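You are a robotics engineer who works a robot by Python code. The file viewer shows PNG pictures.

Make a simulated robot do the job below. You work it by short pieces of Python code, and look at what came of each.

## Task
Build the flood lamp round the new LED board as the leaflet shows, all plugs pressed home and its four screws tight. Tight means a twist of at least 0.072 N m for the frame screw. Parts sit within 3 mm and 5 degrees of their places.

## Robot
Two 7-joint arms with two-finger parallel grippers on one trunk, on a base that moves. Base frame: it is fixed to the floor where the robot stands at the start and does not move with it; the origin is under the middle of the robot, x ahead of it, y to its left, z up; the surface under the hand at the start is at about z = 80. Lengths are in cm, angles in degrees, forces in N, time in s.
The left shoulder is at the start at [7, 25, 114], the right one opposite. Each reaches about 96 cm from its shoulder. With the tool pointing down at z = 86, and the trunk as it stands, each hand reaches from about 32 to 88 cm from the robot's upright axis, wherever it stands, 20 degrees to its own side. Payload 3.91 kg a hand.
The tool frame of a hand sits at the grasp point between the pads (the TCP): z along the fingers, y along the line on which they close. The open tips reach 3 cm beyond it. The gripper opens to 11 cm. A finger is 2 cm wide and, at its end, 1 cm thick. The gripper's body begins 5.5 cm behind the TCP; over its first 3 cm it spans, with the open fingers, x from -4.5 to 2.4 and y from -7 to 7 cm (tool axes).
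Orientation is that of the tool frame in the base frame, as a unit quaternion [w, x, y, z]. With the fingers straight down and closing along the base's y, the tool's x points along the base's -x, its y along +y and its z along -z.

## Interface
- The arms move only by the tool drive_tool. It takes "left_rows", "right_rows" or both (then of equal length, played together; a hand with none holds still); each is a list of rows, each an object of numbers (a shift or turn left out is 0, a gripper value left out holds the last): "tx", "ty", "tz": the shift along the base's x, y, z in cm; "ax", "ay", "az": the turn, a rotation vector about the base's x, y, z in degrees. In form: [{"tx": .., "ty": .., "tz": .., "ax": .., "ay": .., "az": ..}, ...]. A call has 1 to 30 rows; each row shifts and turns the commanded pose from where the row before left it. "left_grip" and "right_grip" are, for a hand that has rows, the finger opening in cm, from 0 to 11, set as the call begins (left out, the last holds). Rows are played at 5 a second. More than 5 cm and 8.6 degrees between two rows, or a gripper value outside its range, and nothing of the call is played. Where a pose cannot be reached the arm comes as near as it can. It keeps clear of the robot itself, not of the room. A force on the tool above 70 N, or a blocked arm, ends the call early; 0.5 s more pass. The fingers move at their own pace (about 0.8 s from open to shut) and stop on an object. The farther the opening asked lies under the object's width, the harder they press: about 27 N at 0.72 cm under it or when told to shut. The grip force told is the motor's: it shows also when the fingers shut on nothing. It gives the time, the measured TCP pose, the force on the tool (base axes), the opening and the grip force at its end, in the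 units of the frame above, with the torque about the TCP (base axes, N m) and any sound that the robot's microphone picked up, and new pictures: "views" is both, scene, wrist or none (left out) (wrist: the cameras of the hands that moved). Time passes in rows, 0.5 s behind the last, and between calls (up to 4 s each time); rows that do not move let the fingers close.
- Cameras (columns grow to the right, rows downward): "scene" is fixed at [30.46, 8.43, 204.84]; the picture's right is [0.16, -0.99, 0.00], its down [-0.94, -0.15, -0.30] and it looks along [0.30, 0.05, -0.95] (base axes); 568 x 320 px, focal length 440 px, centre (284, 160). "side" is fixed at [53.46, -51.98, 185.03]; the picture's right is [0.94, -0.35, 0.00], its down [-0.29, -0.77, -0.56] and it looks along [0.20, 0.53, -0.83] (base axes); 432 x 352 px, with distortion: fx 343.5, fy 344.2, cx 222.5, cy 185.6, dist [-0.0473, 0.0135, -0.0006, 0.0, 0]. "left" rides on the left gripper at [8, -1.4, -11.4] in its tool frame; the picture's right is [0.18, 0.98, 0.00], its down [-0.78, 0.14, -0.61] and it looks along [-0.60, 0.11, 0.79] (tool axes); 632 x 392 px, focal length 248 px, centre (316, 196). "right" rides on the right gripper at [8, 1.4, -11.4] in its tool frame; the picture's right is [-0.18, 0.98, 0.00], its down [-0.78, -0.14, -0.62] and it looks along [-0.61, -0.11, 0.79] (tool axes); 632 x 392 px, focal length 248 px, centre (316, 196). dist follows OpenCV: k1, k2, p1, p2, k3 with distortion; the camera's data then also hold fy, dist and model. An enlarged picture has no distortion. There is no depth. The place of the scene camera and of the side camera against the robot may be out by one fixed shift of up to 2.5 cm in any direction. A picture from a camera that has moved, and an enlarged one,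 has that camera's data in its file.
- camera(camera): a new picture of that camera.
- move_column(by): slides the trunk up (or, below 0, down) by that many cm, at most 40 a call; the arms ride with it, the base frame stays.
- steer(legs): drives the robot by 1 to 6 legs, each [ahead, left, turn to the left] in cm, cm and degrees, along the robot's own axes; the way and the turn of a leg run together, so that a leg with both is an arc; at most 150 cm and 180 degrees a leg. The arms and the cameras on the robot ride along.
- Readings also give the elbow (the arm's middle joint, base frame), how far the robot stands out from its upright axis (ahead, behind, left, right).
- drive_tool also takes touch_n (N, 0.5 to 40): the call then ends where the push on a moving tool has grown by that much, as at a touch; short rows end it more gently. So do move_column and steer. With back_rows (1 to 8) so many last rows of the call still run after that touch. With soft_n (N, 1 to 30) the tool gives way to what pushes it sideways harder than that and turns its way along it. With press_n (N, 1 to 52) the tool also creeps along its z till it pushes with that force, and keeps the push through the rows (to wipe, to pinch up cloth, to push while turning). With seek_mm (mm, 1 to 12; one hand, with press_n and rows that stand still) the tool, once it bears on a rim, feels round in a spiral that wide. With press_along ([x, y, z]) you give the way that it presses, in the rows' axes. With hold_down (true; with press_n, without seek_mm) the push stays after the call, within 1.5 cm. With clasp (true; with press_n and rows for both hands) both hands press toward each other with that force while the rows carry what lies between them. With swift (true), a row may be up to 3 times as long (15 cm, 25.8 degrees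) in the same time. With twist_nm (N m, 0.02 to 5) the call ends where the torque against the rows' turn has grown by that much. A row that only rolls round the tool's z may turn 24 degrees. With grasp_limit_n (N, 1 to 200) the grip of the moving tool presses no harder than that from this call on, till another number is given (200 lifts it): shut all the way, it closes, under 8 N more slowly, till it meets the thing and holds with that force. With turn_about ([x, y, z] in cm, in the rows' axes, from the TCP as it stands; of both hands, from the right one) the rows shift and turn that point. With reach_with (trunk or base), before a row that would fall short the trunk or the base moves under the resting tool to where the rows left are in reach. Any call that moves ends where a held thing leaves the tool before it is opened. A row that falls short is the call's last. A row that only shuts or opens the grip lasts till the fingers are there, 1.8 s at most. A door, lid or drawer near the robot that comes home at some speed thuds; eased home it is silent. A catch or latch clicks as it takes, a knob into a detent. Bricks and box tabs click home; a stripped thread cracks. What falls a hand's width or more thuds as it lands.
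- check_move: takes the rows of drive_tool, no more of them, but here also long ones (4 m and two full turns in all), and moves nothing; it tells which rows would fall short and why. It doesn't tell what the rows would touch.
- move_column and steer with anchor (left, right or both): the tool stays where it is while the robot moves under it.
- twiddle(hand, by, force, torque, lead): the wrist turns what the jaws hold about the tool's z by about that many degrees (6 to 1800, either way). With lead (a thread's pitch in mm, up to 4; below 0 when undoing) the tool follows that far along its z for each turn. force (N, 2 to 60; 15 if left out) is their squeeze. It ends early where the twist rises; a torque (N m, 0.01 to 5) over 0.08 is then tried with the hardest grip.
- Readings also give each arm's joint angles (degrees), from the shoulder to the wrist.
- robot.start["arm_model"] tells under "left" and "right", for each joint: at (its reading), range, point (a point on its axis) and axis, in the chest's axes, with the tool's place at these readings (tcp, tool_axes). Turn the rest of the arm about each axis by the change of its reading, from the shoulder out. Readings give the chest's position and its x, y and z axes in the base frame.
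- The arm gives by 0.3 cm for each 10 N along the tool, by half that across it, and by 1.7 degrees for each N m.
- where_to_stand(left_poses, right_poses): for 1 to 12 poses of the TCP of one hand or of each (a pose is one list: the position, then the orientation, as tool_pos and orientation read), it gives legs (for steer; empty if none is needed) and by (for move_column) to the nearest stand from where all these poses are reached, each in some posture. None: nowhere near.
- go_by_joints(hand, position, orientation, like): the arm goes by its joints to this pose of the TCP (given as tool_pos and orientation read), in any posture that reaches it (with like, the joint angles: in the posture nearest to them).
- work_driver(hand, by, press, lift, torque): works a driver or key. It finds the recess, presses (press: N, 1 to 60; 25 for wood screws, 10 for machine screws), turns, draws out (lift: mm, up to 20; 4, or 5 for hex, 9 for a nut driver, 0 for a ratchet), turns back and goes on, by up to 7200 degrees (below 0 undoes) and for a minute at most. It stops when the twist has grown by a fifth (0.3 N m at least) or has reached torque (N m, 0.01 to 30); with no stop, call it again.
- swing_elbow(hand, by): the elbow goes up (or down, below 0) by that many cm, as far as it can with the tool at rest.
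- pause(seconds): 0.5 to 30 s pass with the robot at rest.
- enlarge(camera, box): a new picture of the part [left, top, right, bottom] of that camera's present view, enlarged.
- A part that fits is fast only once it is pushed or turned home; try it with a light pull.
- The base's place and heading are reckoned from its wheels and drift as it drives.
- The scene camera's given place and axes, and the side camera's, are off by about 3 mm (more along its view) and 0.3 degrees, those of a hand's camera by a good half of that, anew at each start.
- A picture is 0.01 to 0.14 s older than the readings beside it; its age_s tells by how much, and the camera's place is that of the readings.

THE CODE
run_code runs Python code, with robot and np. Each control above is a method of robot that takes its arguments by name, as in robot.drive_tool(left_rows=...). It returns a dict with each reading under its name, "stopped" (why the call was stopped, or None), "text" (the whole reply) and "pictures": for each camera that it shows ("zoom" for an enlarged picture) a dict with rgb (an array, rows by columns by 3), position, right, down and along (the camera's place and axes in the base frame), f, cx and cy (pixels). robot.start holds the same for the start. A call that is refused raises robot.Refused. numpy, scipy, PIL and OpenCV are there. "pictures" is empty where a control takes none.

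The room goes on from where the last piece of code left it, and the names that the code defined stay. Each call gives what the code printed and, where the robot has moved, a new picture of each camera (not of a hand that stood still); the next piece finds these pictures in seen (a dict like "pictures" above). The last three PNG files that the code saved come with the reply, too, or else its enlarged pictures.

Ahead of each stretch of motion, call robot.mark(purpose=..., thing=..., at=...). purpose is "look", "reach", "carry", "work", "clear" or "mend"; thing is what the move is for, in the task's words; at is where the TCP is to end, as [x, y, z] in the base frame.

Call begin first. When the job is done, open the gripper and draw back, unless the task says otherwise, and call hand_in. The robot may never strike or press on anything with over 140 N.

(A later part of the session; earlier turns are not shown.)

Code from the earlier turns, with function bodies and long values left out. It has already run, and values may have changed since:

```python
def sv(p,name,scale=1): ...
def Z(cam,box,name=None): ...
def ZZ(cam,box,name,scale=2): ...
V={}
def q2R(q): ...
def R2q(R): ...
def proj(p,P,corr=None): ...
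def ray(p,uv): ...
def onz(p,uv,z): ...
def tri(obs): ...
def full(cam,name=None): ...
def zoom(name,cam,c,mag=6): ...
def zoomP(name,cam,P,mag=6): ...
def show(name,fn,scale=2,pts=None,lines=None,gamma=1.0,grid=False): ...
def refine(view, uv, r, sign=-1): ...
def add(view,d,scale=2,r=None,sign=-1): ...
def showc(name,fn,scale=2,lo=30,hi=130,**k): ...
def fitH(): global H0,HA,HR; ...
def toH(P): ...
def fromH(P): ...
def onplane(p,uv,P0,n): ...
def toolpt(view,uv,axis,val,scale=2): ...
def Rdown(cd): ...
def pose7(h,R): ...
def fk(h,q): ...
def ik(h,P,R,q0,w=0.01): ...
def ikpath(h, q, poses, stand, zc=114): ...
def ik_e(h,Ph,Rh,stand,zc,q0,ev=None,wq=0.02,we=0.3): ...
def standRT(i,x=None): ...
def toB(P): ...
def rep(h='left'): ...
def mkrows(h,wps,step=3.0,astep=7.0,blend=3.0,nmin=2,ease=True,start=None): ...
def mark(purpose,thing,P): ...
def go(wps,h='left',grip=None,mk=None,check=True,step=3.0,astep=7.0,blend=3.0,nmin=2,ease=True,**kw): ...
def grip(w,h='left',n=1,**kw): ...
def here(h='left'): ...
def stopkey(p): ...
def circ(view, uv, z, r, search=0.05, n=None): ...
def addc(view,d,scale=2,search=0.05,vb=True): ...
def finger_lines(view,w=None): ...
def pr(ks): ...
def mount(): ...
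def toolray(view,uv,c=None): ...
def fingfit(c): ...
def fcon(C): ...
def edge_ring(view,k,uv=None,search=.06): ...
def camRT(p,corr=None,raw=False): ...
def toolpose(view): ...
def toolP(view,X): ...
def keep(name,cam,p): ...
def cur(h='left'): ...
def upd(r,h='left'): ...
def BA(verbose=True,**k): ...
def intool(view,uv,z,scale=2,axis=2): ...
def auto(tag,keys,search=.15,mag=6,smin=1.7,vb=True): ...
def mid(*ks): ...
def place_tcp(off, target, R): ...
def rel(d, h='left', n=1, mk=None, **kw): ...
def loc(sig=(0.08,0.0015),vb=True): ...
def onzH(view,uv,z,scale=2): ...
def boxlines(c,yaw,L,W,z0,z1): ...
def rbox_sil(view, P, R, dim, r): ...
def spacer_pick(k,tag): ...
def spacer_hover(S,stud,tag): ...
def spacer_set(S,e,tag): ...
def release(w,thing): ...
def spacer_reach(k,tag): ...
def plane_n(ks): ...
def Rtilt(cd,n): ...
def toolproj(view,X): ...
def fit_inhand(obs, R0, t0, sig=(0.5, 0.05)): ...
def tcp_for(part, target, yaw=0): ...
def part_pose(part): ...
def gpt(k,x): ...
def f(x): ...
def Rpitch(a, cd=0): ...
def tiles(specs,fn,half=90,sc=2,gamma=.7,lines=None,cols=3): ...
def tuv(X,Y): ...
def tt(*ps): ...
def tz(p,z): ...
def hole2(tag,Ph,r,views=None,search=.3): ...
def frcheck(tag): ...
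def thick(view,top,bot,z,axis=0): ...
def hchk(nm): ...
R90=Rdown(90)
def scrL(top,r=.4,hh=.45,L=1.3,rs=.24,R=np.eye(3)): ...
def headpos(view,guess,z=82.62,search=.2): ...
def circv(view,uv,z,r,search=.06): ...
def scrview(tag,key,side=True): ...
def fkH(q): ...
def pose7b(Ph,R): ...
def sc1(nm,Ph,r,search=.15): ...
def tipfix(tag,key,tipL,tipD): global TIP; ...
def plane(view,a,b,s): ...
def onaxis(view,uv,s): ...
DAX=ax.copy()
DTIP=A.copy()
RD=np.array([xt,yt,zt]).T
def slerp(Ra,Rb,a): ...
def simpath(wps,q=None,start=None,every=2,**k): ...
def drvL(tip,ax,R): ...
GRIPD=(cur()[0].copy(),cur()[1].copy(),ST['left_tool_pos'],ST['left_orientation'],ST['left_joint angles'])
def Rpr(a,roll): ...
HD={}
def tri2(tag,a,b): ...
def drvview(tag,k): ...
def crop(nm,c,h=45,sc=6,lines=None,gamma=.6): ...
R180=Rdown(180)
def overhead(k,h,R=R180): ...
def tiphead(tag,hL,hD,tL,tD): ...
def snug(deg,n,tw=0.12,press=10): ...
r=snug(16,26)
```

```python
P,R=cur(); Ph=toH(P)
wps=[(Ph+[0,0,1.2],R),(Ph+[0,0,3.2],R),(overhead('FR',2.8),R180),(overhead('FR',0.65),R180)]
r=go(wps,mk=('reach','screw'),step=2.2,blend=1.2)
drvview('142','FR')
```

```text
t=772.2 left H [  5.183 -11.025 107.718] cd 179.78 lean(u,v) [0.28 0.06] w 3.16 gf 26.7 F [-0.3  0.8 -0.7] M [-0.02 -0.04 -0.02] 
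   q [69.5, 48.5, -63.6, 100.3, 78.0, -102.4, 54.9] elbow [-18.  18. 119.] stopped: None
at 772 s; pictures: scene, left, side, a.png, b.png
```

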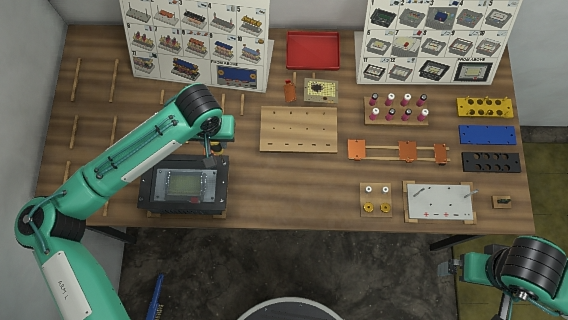

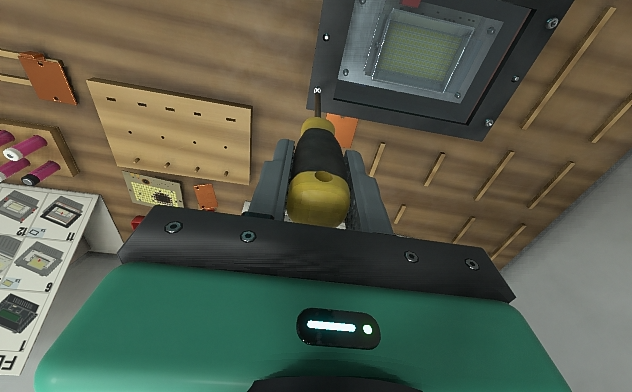

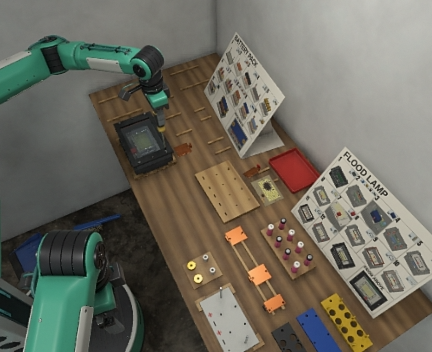

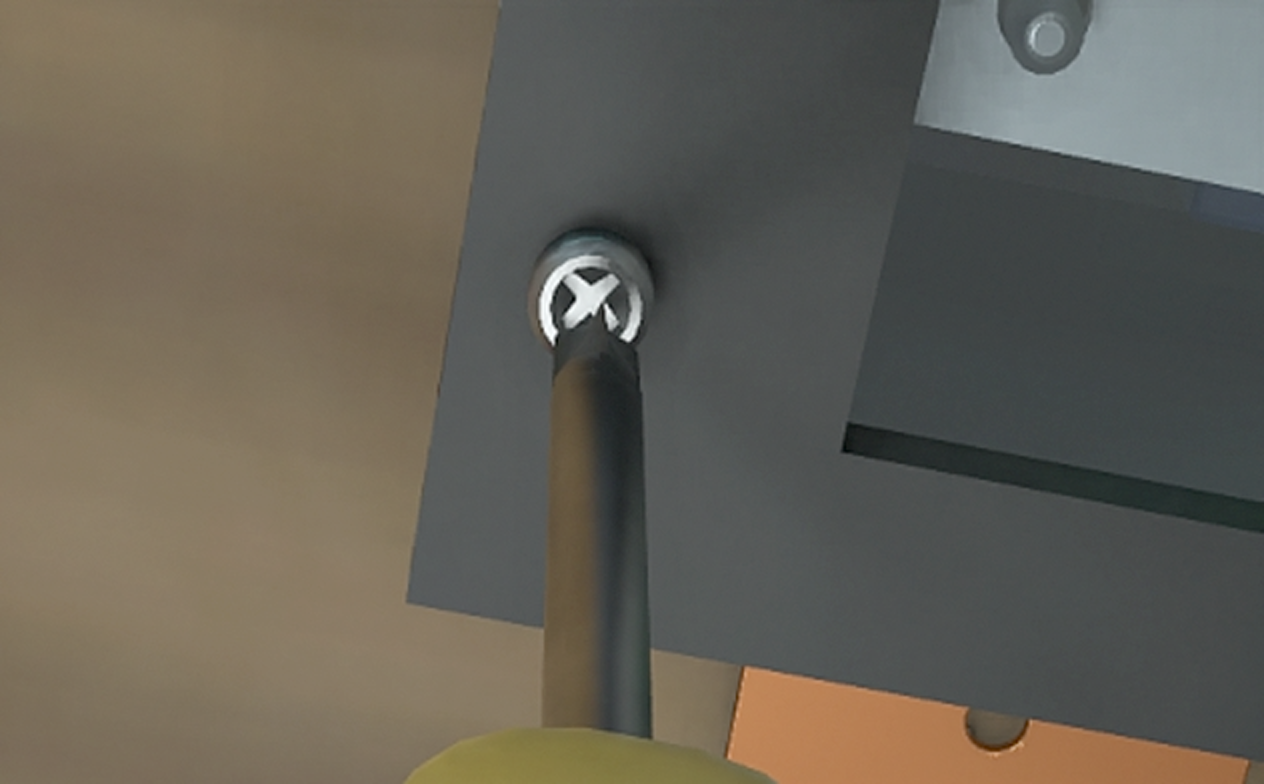

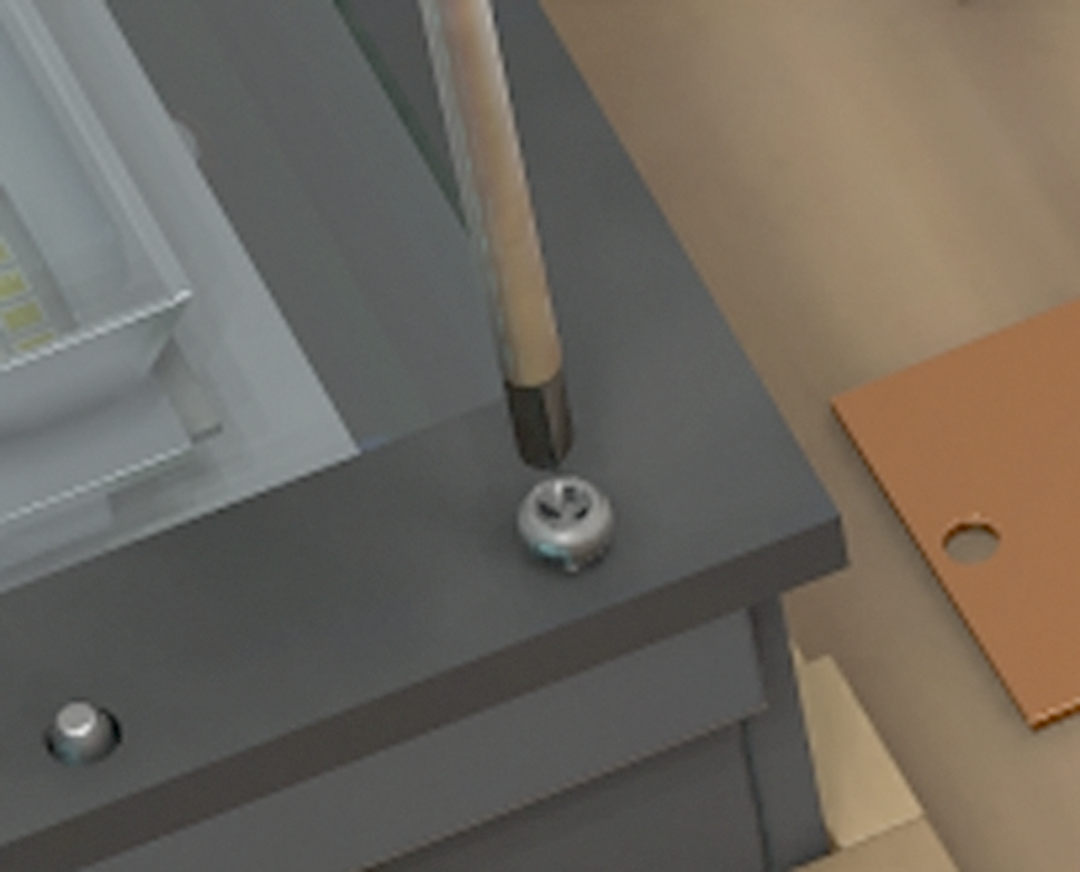

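```python
d=tiphead('142',(590,303),(564,505),(597,340),(546,455))
if np.hypot(d[0],d[1])<0.16 and 0.3<d[2]<1:
    mark('work','screw',cur()[0]+[0,0,-1]); r=robot.work_driver(hand='left',by=1800,press=10,lift=4,torque=0.12); upd(r); print(r['stopped'],r.get('turned')); drvview('143','FR')
```

```text
head [  5.14 -11.03  89.4 ] [0.09 0.09] tip tool [ 0.15  0.02 17.57] [0.05 0.05] tip-head [-0.02  0.05  0.76]
  extra: {'turned': 794.0}
t=828.6 left H [  5.185 -10.968 106.819] cd 64.23 lean(u,v) [-0.29 -0.45] w 3.16 gf 26.4 F [ 0.7 -0.2 -0.7] M [-0.    0.07  0.02] 
   q [69.5, 48.9, -65.0, 99.7, 78.4, -100.8, -61.1] elbow [-18.  18. 119.] stopped: the twist has grown
the twist has grown 794.0
at 829 s; pictures: scene, left, side, a.png, b.png
```

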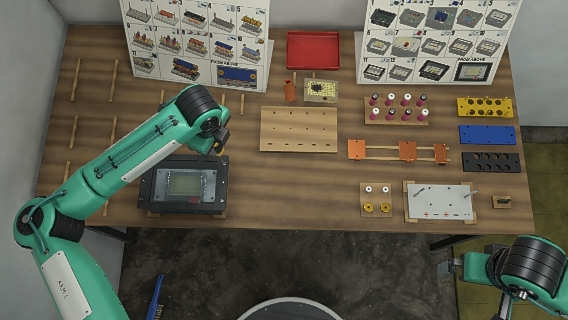

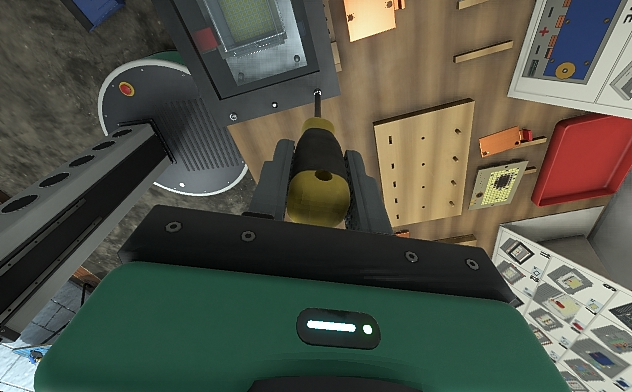

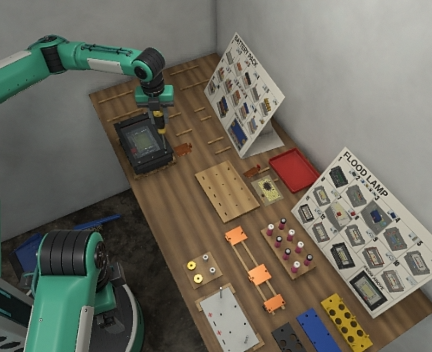

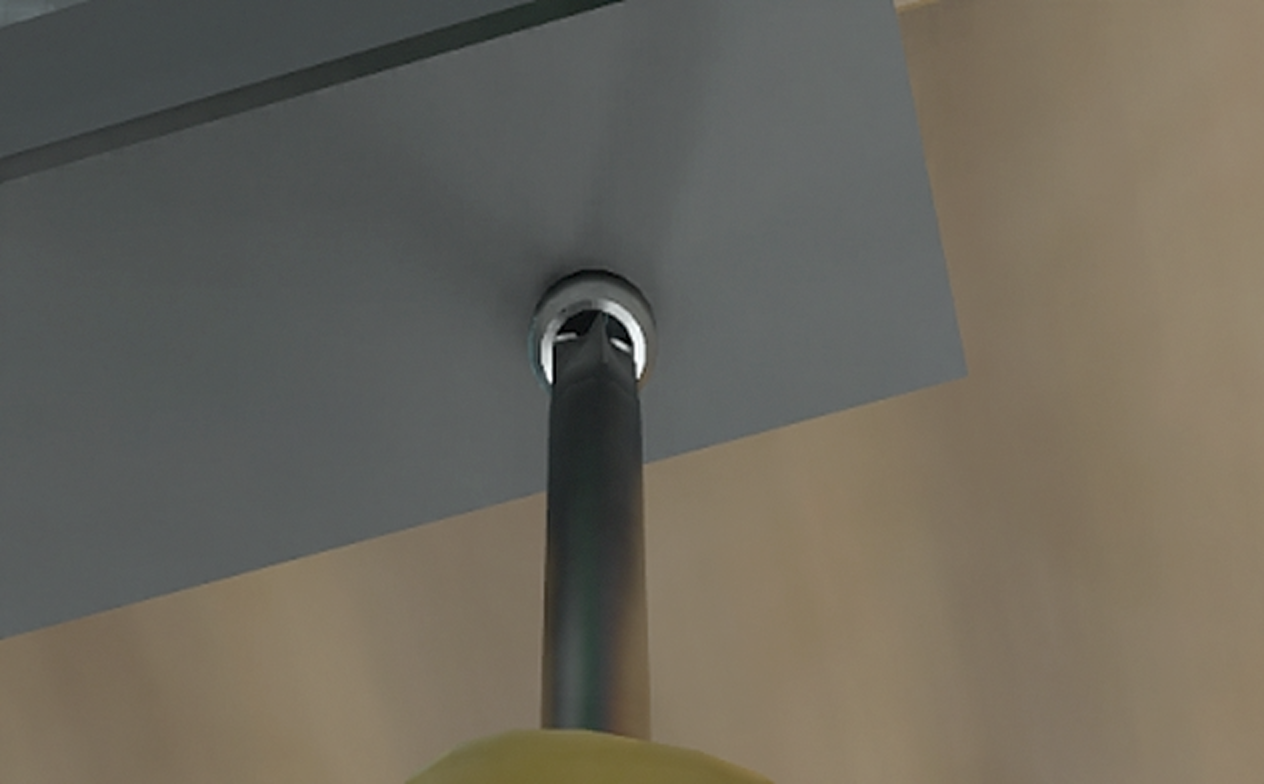

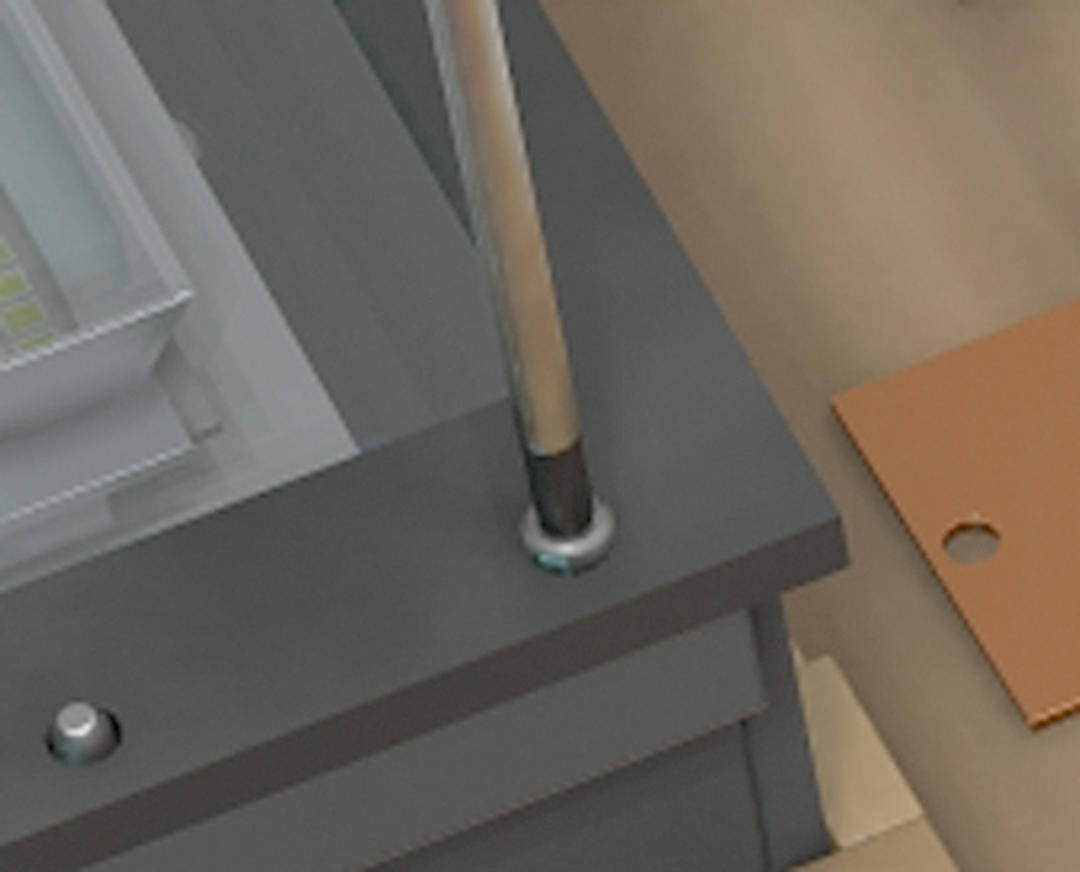

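```python
r=snug(16,26); print(r['stopped']); drvview('144','FR')
```

```text
extra: {'stopped in row 16 (left hand)': 'the torque grew by the amount asked; the commanded pose is now the measured one'}
t=833.2 left H [  5.07  -10.699 106.793] cd 57.02 lean(u,v) [-0.06 -0.89] w 3.16 gf 26.8 F [-0.7 -0.2 -1.5] M [-0.06  0.09  0.  ] 
   q [69.4, 49.4, -65.0, 100.1, 78.6, -100.2, -68.3] elbow [-18.  18. 119.] stopped: stopped in row 16 (left hand): the torque grew by the amount asked; the commanded pose is now the measured one
stopped in row 16 (left hand): the torque grew by the amount asked; the commanded pose is now the measured one
at 833 s; pictures: scene, left, side, a.png, b.png
```

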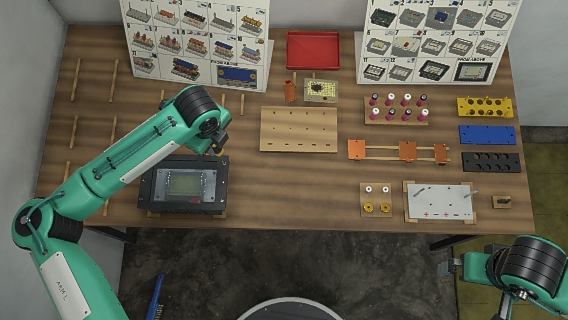

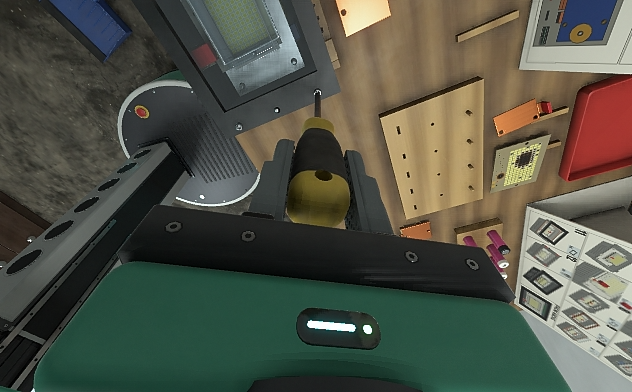

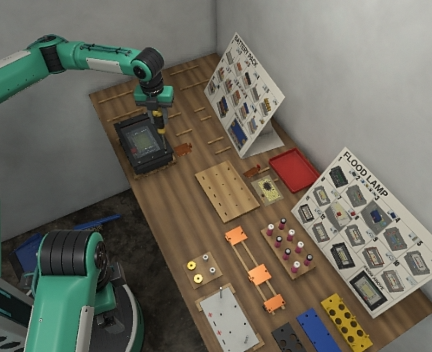

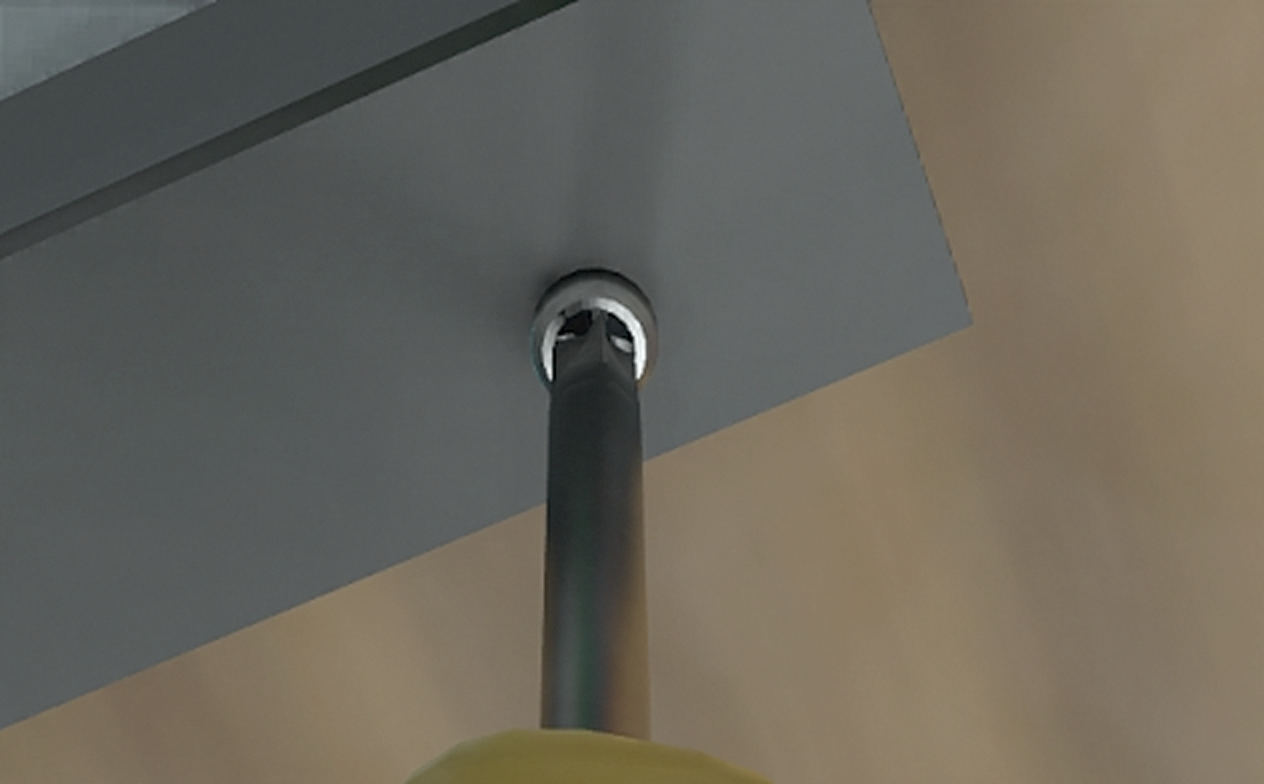

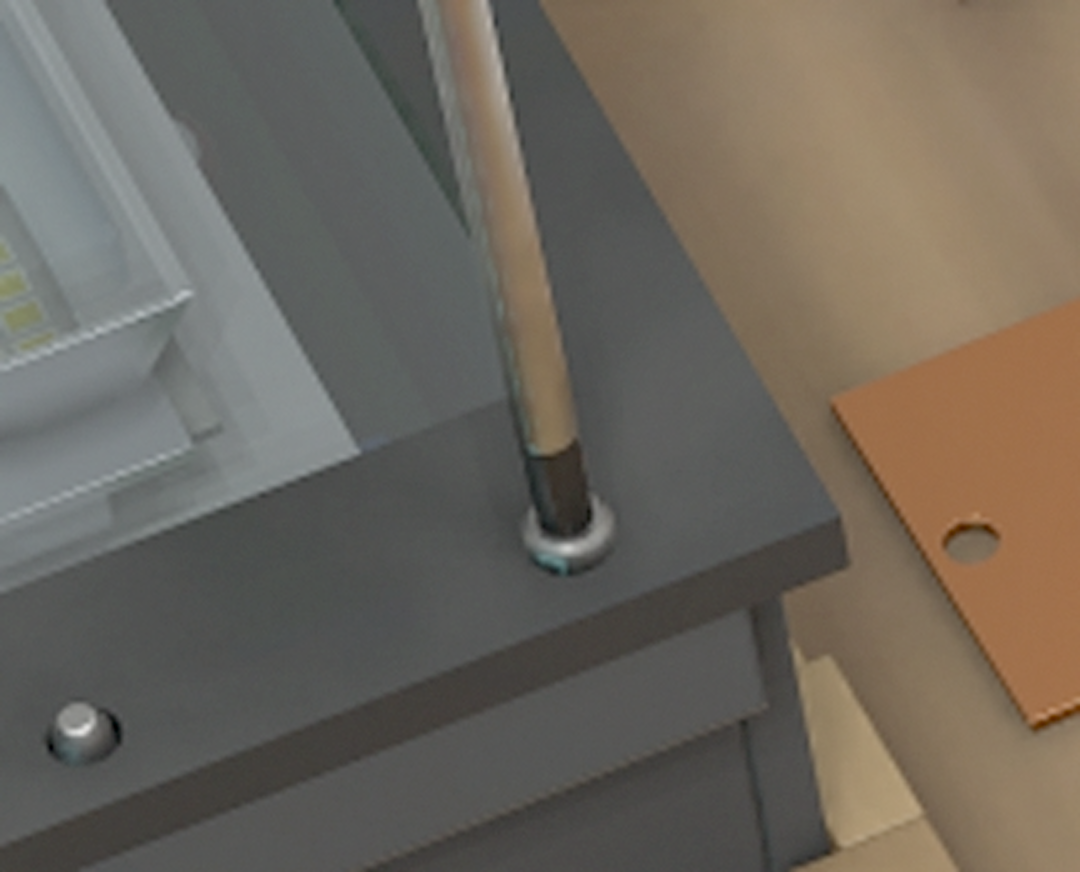

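```python
from PIL import Image
def cr(n,c=(298,168),h=42,s=8,g=.6):
    im=V[n]['rgb'][c[1]-h:c[1]+h,c[0]-h:c[0]+h].astype(float)/255
    return np.array(Image.fromarray((im**g*255).astype(np.uint8)).resize((2*h*s,2*h*s),Image.BICUBIC))
a=np.hstack([cr('L143t'),cr('L144t')]); b=np.hstack([cr('L140t',(299,161)),cr('L141t',(299,161))])
Image.fromarray(np.vstack([a,b])).save('a.png')
```

```text
at 833 s; pictures: a.png
```

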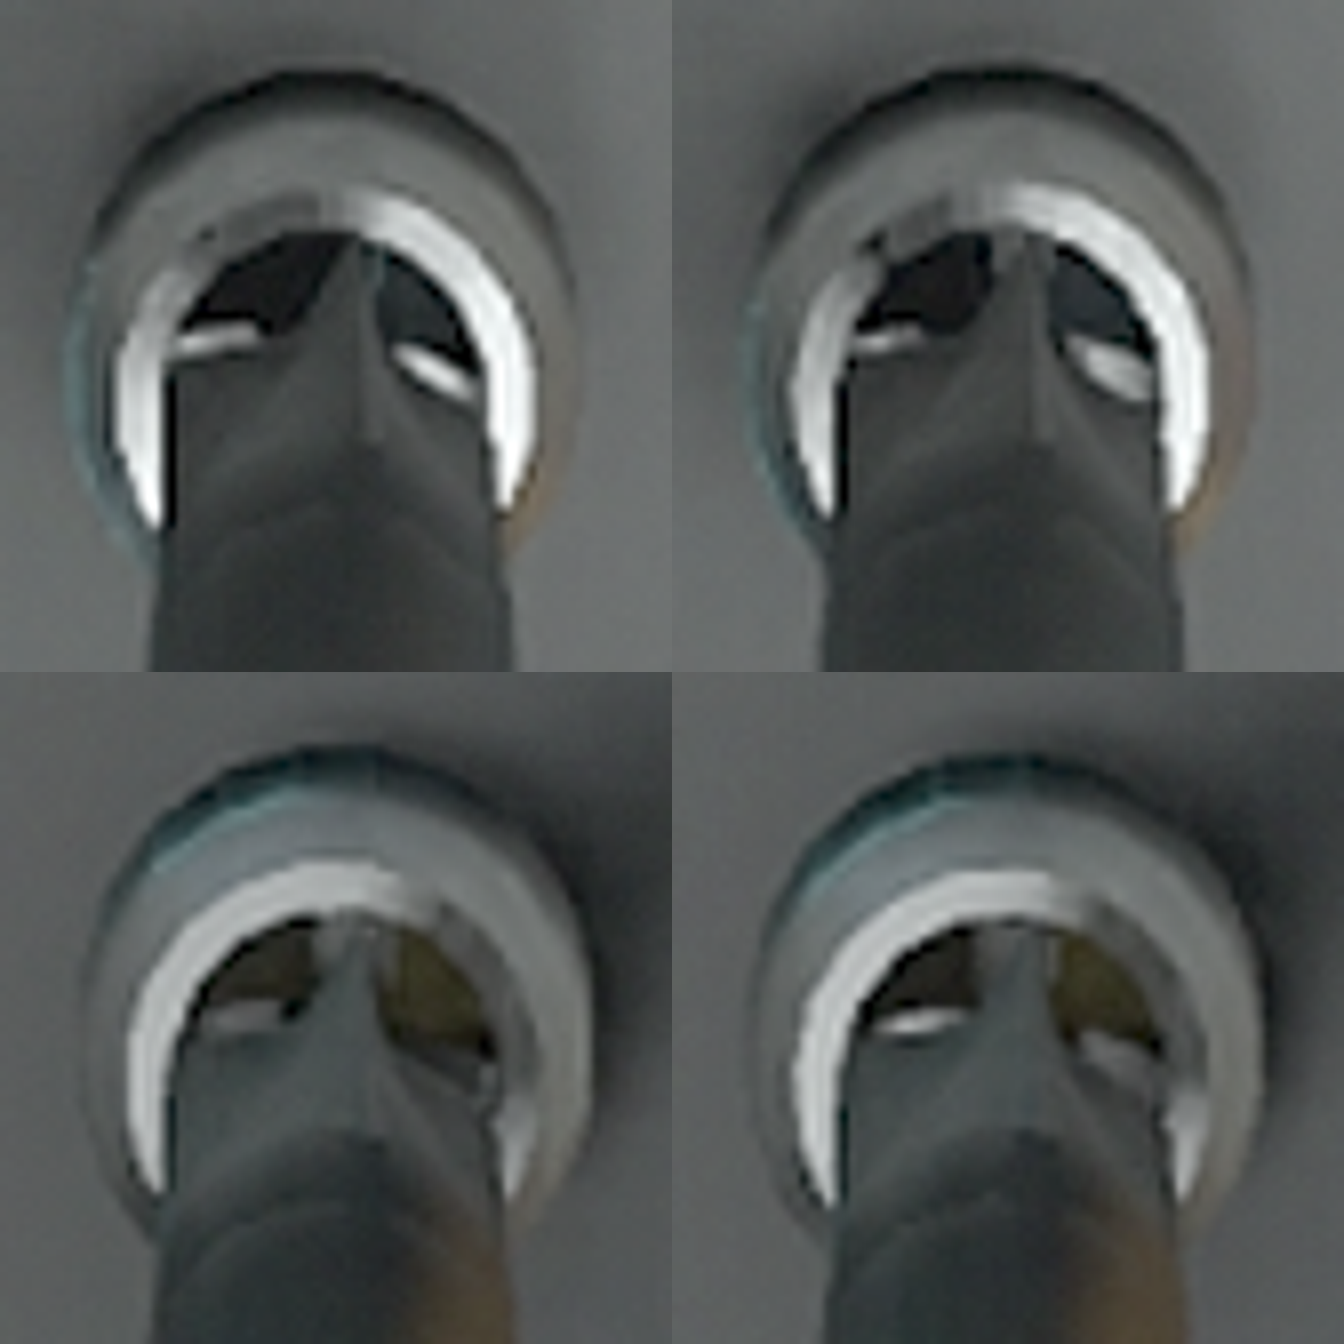

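```python
DT=np.array([0.15,0.05,17.68])
P,R=cur(); Ph=toH(P)
wps=[(Ph+[0,0,1.2],R),(Ph+[0,0,2.8],R),(overhead('NR',2.4,R90),R90),(overhead('NR',0.6,R90),R90)]
r=go(wps,mk=('reach','screw'),step=2.0,blend=1.2)
drvview('145','NR')
```

```text
t=835.7 left H [ -5.08  -11.075 107.478] cd 89.91 lean(u,v) [-0.14  0.01] w 3.16 gf 26.7 F [0.6 0.4 0.2] M [-0.02  0.01  0.03] 
   q [64.7, 55.6, -61.7, 119.2, 80.8, -102.8, -23.3] elbow [-21.  21. 119.] stopped: None
at 836 s; pictures: scene, left, side, a.png, b.png
```

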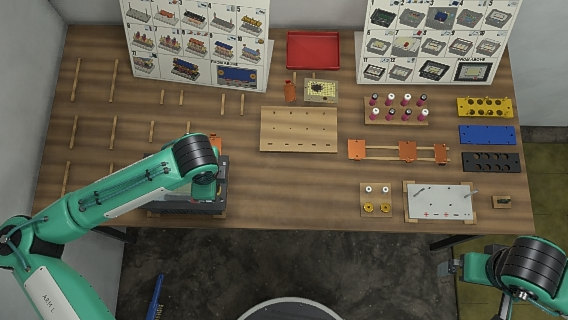

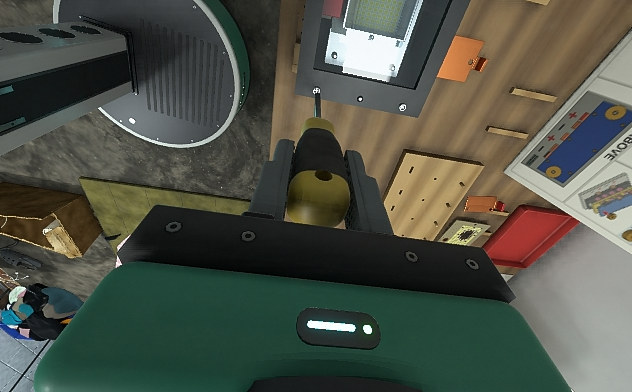

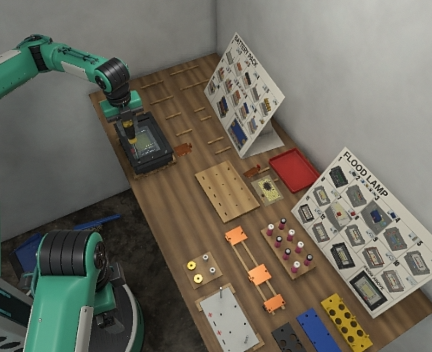

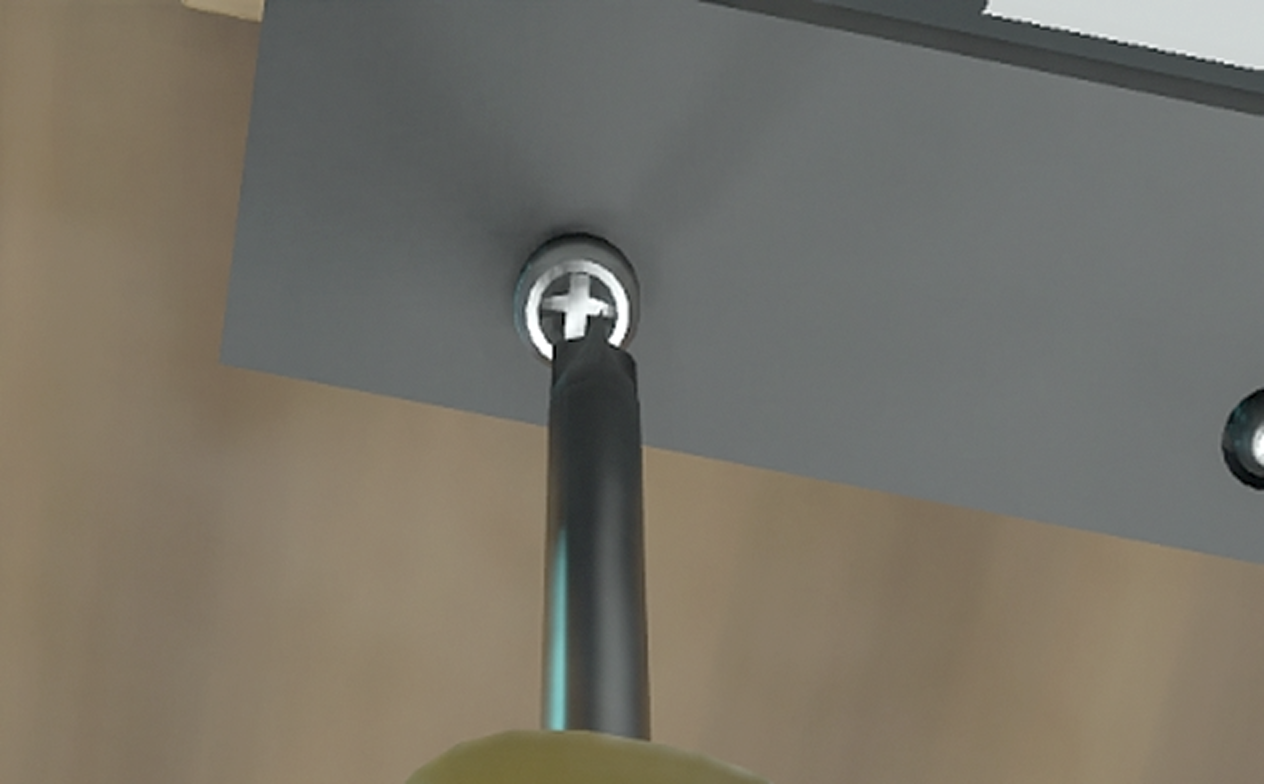

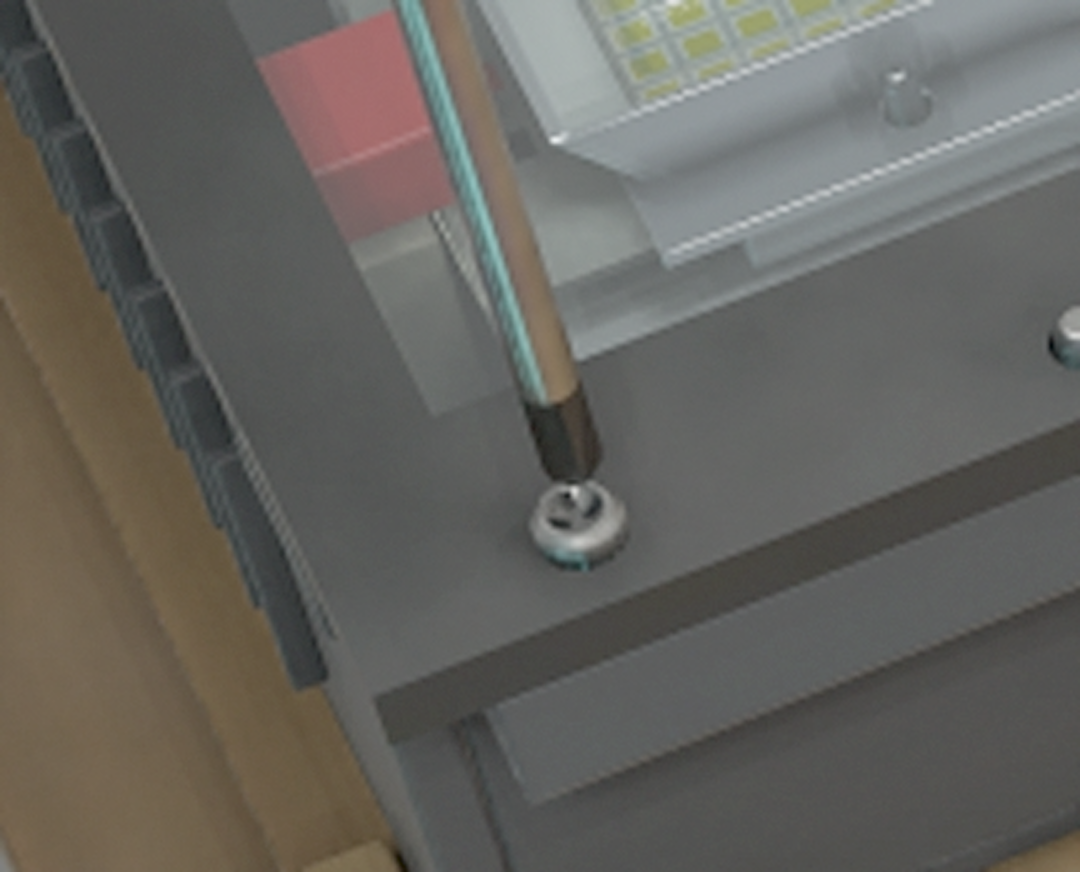

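```python
d=tiphead('145',(577,308),(575,508),(595,348),(573,470))
if np.hypot(d[0],d[1])<0.2 and 0.3<d[2]<1:
    mark('work','screw',cur()[0]+[0,0,-0.7]); r=robot.work_driver(hand='left',by=360,press=10,lift=4,torque=0.12); upd(r); print(r['stopped'],r.get('turned')); drvview('146','NR')
```

```text
head [ -5.19 -10.9   89.13] [0.05 0.05] tip tool [ 0.1   0.04 17.73] [0.02 0.02] tip-head [ 0.11 -0.07  0.62]
  extra: {'turned': 5.0}
t=856.7 left H [ -4.958 -11.109 106.755] cd 166.52 lean(u,v) [-0.66  0.14] w 3.16 gf 26.5 F [ 0.1 -0.5 -0.8] M [-0.02  0.03  0.02] 
   q [63.0, 55.2, -60.9, 118.6, 80.2, -103.0, 53.0] elbow [-21.  21. 118.] stopped: the twist has grown
the twist has grown 5.0
at 857 s; pictures: scene, left, side, a.png, b.png
```

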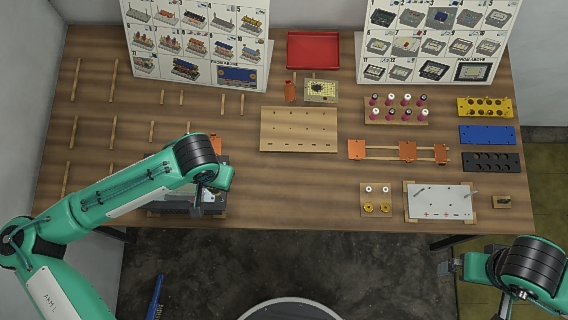

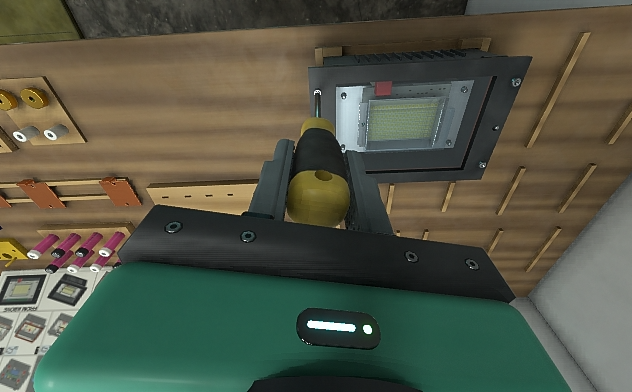

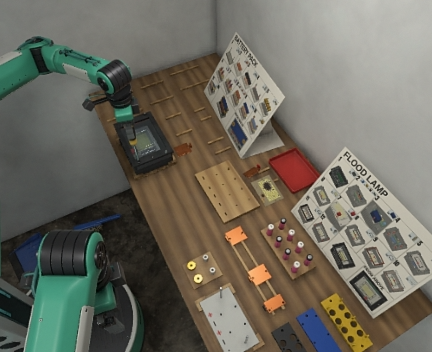

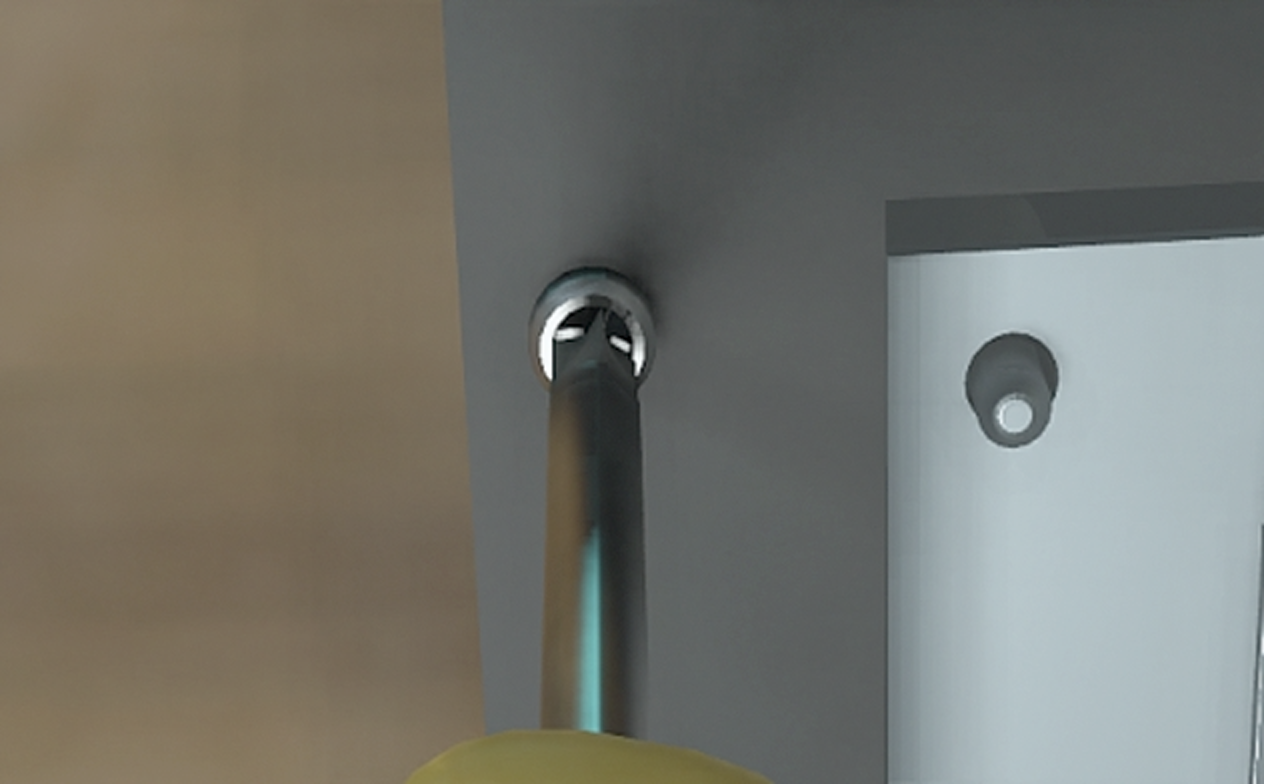

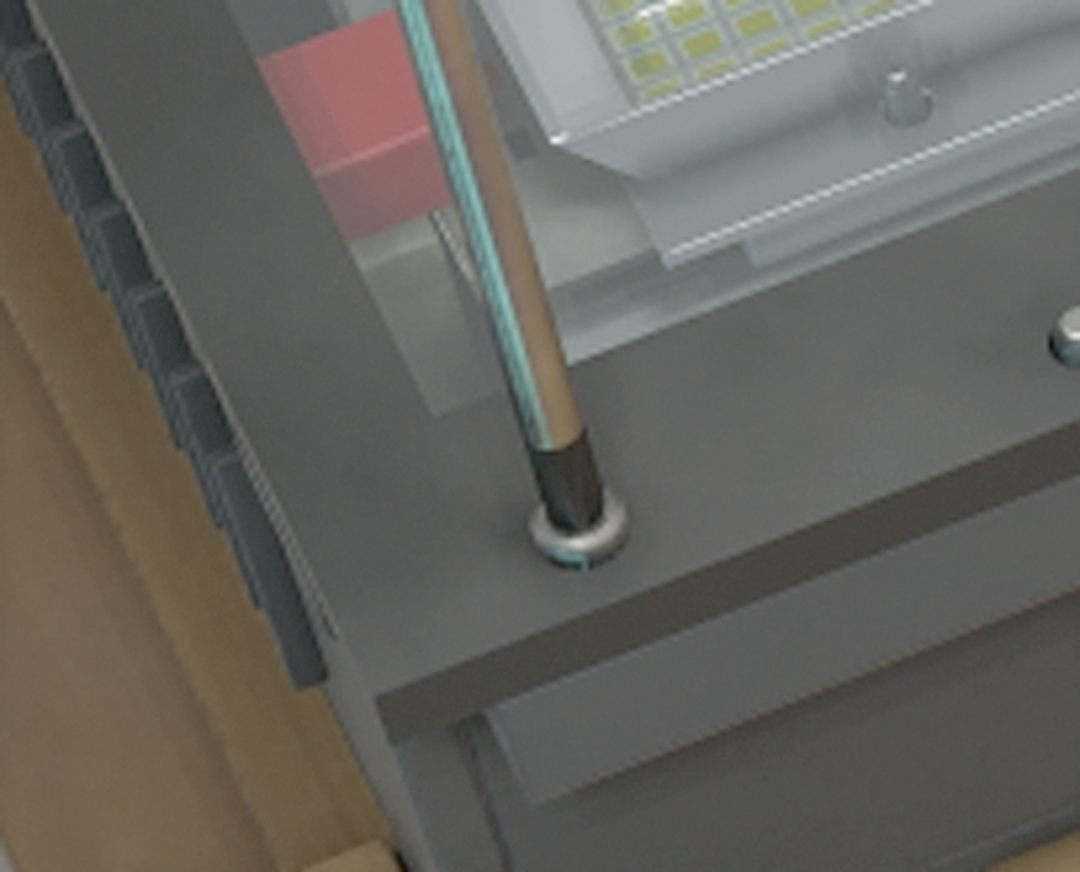

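```python
import cv2
def rect(nm,c,h=0.55,N=260,g=.6):
    p=V[nm]; u=np.linspace(h,-h,N); U,W=np.meshgrid(u,u,indexing='ij')
    Pw=np.array([fromH(np.array(c)+[a,b,0]) for a,b in [(0,0),(1,0),(0,1)]])
    X=Pw[0]+U[...,None]*(Pw[1]-Pw[0])+W[...,None]*(Pw[2]-Pw[0])
    uv=proj(p,X.reshape(-1,3)).reshape(N,N,2).astype(np.float32)-.5
    im=cv2.remap((255*(p['rgb']/255.)**g).astype('uint8'),uv[...,0],uv[...,1],cv2.INTER_CUBIC)
    return np.ascontiguousarray(im)
T=[]
for i in list(range(126,147)):
    nm='L%dt'%i
    if nm not in V: continue
    p=V[nm]
    # nearest head to the view's centre
    best=min(HD,key=lambda k: np.linalg.norm(proj(p,fromH(HD[k]))-[298,160]))
    c=onzH(nm,(596,325),89.2)
    im=rect(nm,c); cv2.putText(im,nm+' '+best,(4,16),0,.55,(255,255,0),1); T.append(im)
while len(T)%6: T.append(np.zeros_like(T[0]))
Image.fromarray(np.vstack([np.hstack(T[i:i+6]) for i in range(0,len(T),6)])).save('a.png')
```

```text
at 857 s; pictures: a.png
```

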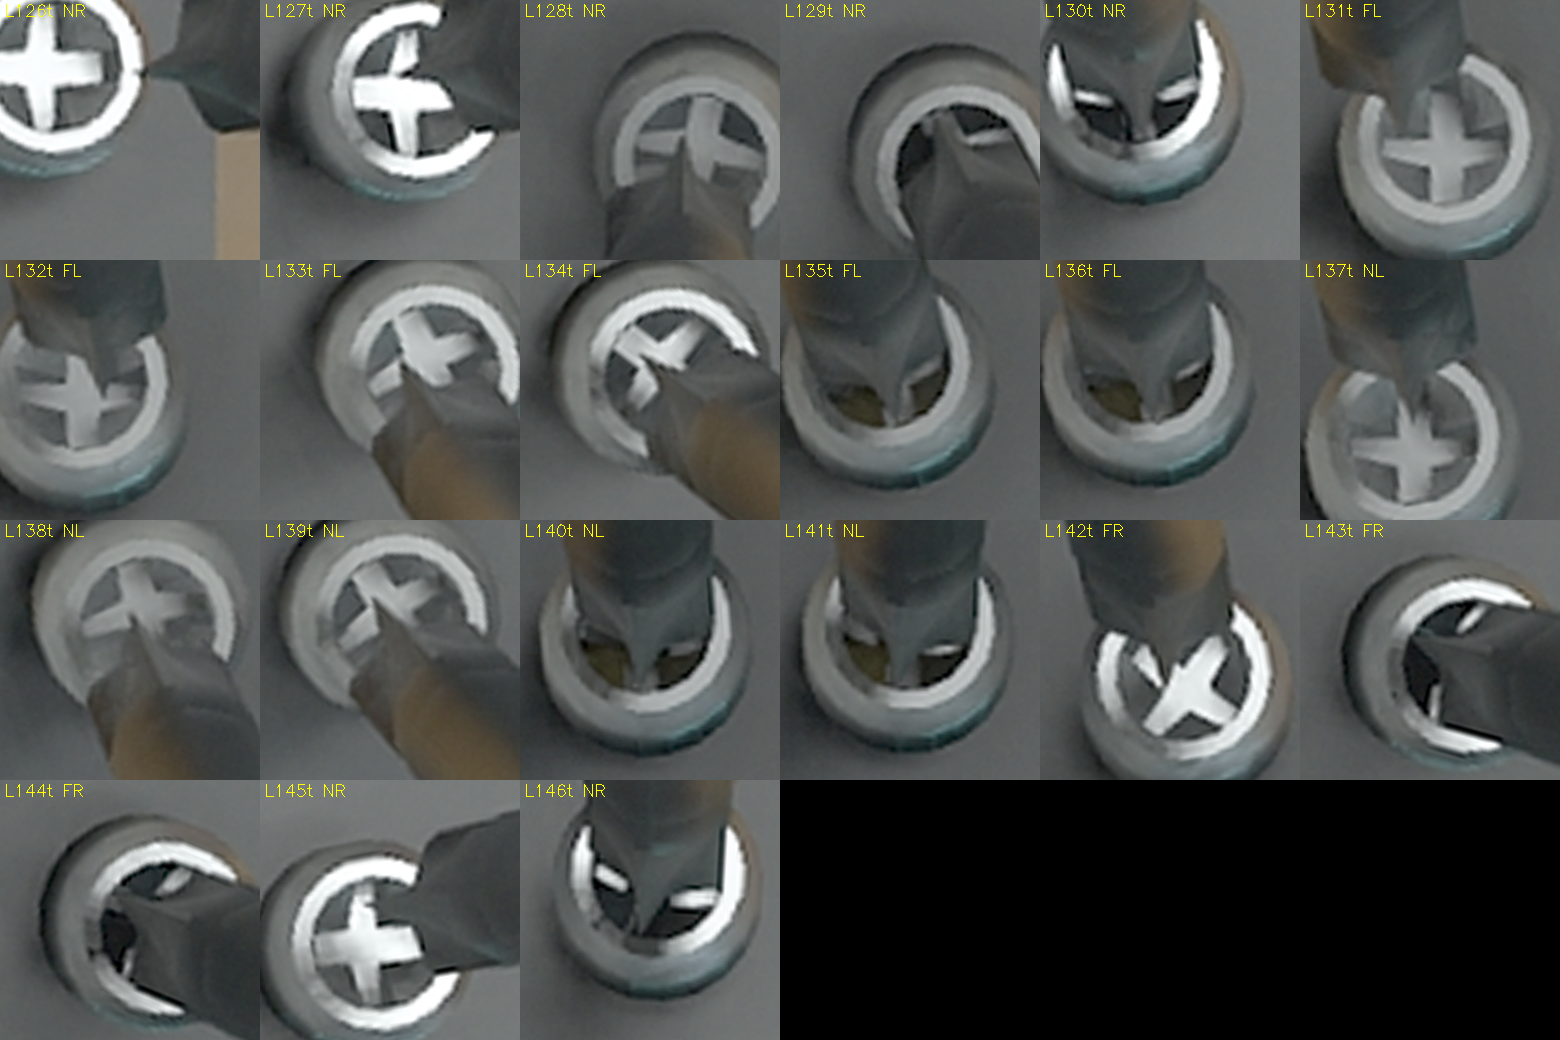

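```python
r=snug(16,26); print(r['stopped']); drvview('147','NR')
print(GRIPD); print(toH(GRIPD[0]), RD, DTIP, DAX)
```

```text
extra: {'stopped in row 14 (left hand)': 'the torque grew by the amount asked; the commanded pose is now the measured one'}
t=860.7 left H [ -4.885 -11.181 106.682] cd 160.53 lean(u,v) [-0.78  0.54] w 3.16 gf 26.5 F [ 0.3  0.7 -1.1] M [0.05 0.04 0.04] 
   q [63.3, 54.9, -61.2, 118.5, 80.1, -103.4, 47.2] elbow [-21.  21. 118.] stopped: stopped in row 14 (left hand): the torque grew by the amount asked; the commanded pose is now the measured one
stopped in row 14 (left hand): the torque grew by the amount asked; the commanded pose is now the measured one
(array([52.96 , 20.557, 81.513]), array([[ 0.054,  0.129,  0.99 ],
       [ 0.006, -0.992,  0.129],
       [ 0.999, -0.001, -0.054]]), [52.97, 20.46, 81.53], [-0.044, 0.724, 0.046, 0.686], [63.5, 40.8, -121.0, 123.1, -37.8, -103.7, -64.1])
[ -6.034 -18.635  81.513] [[ 0.065  0.132  0.989]
 [ 0.009 -0.991  0.131]
 [ 0.998  0.    -0.066]] [70.609 22.689 80.365] [ 0.989  0.131 -0.066]
at 861 s; pictures: scene, left, side, a.png, b.png
```

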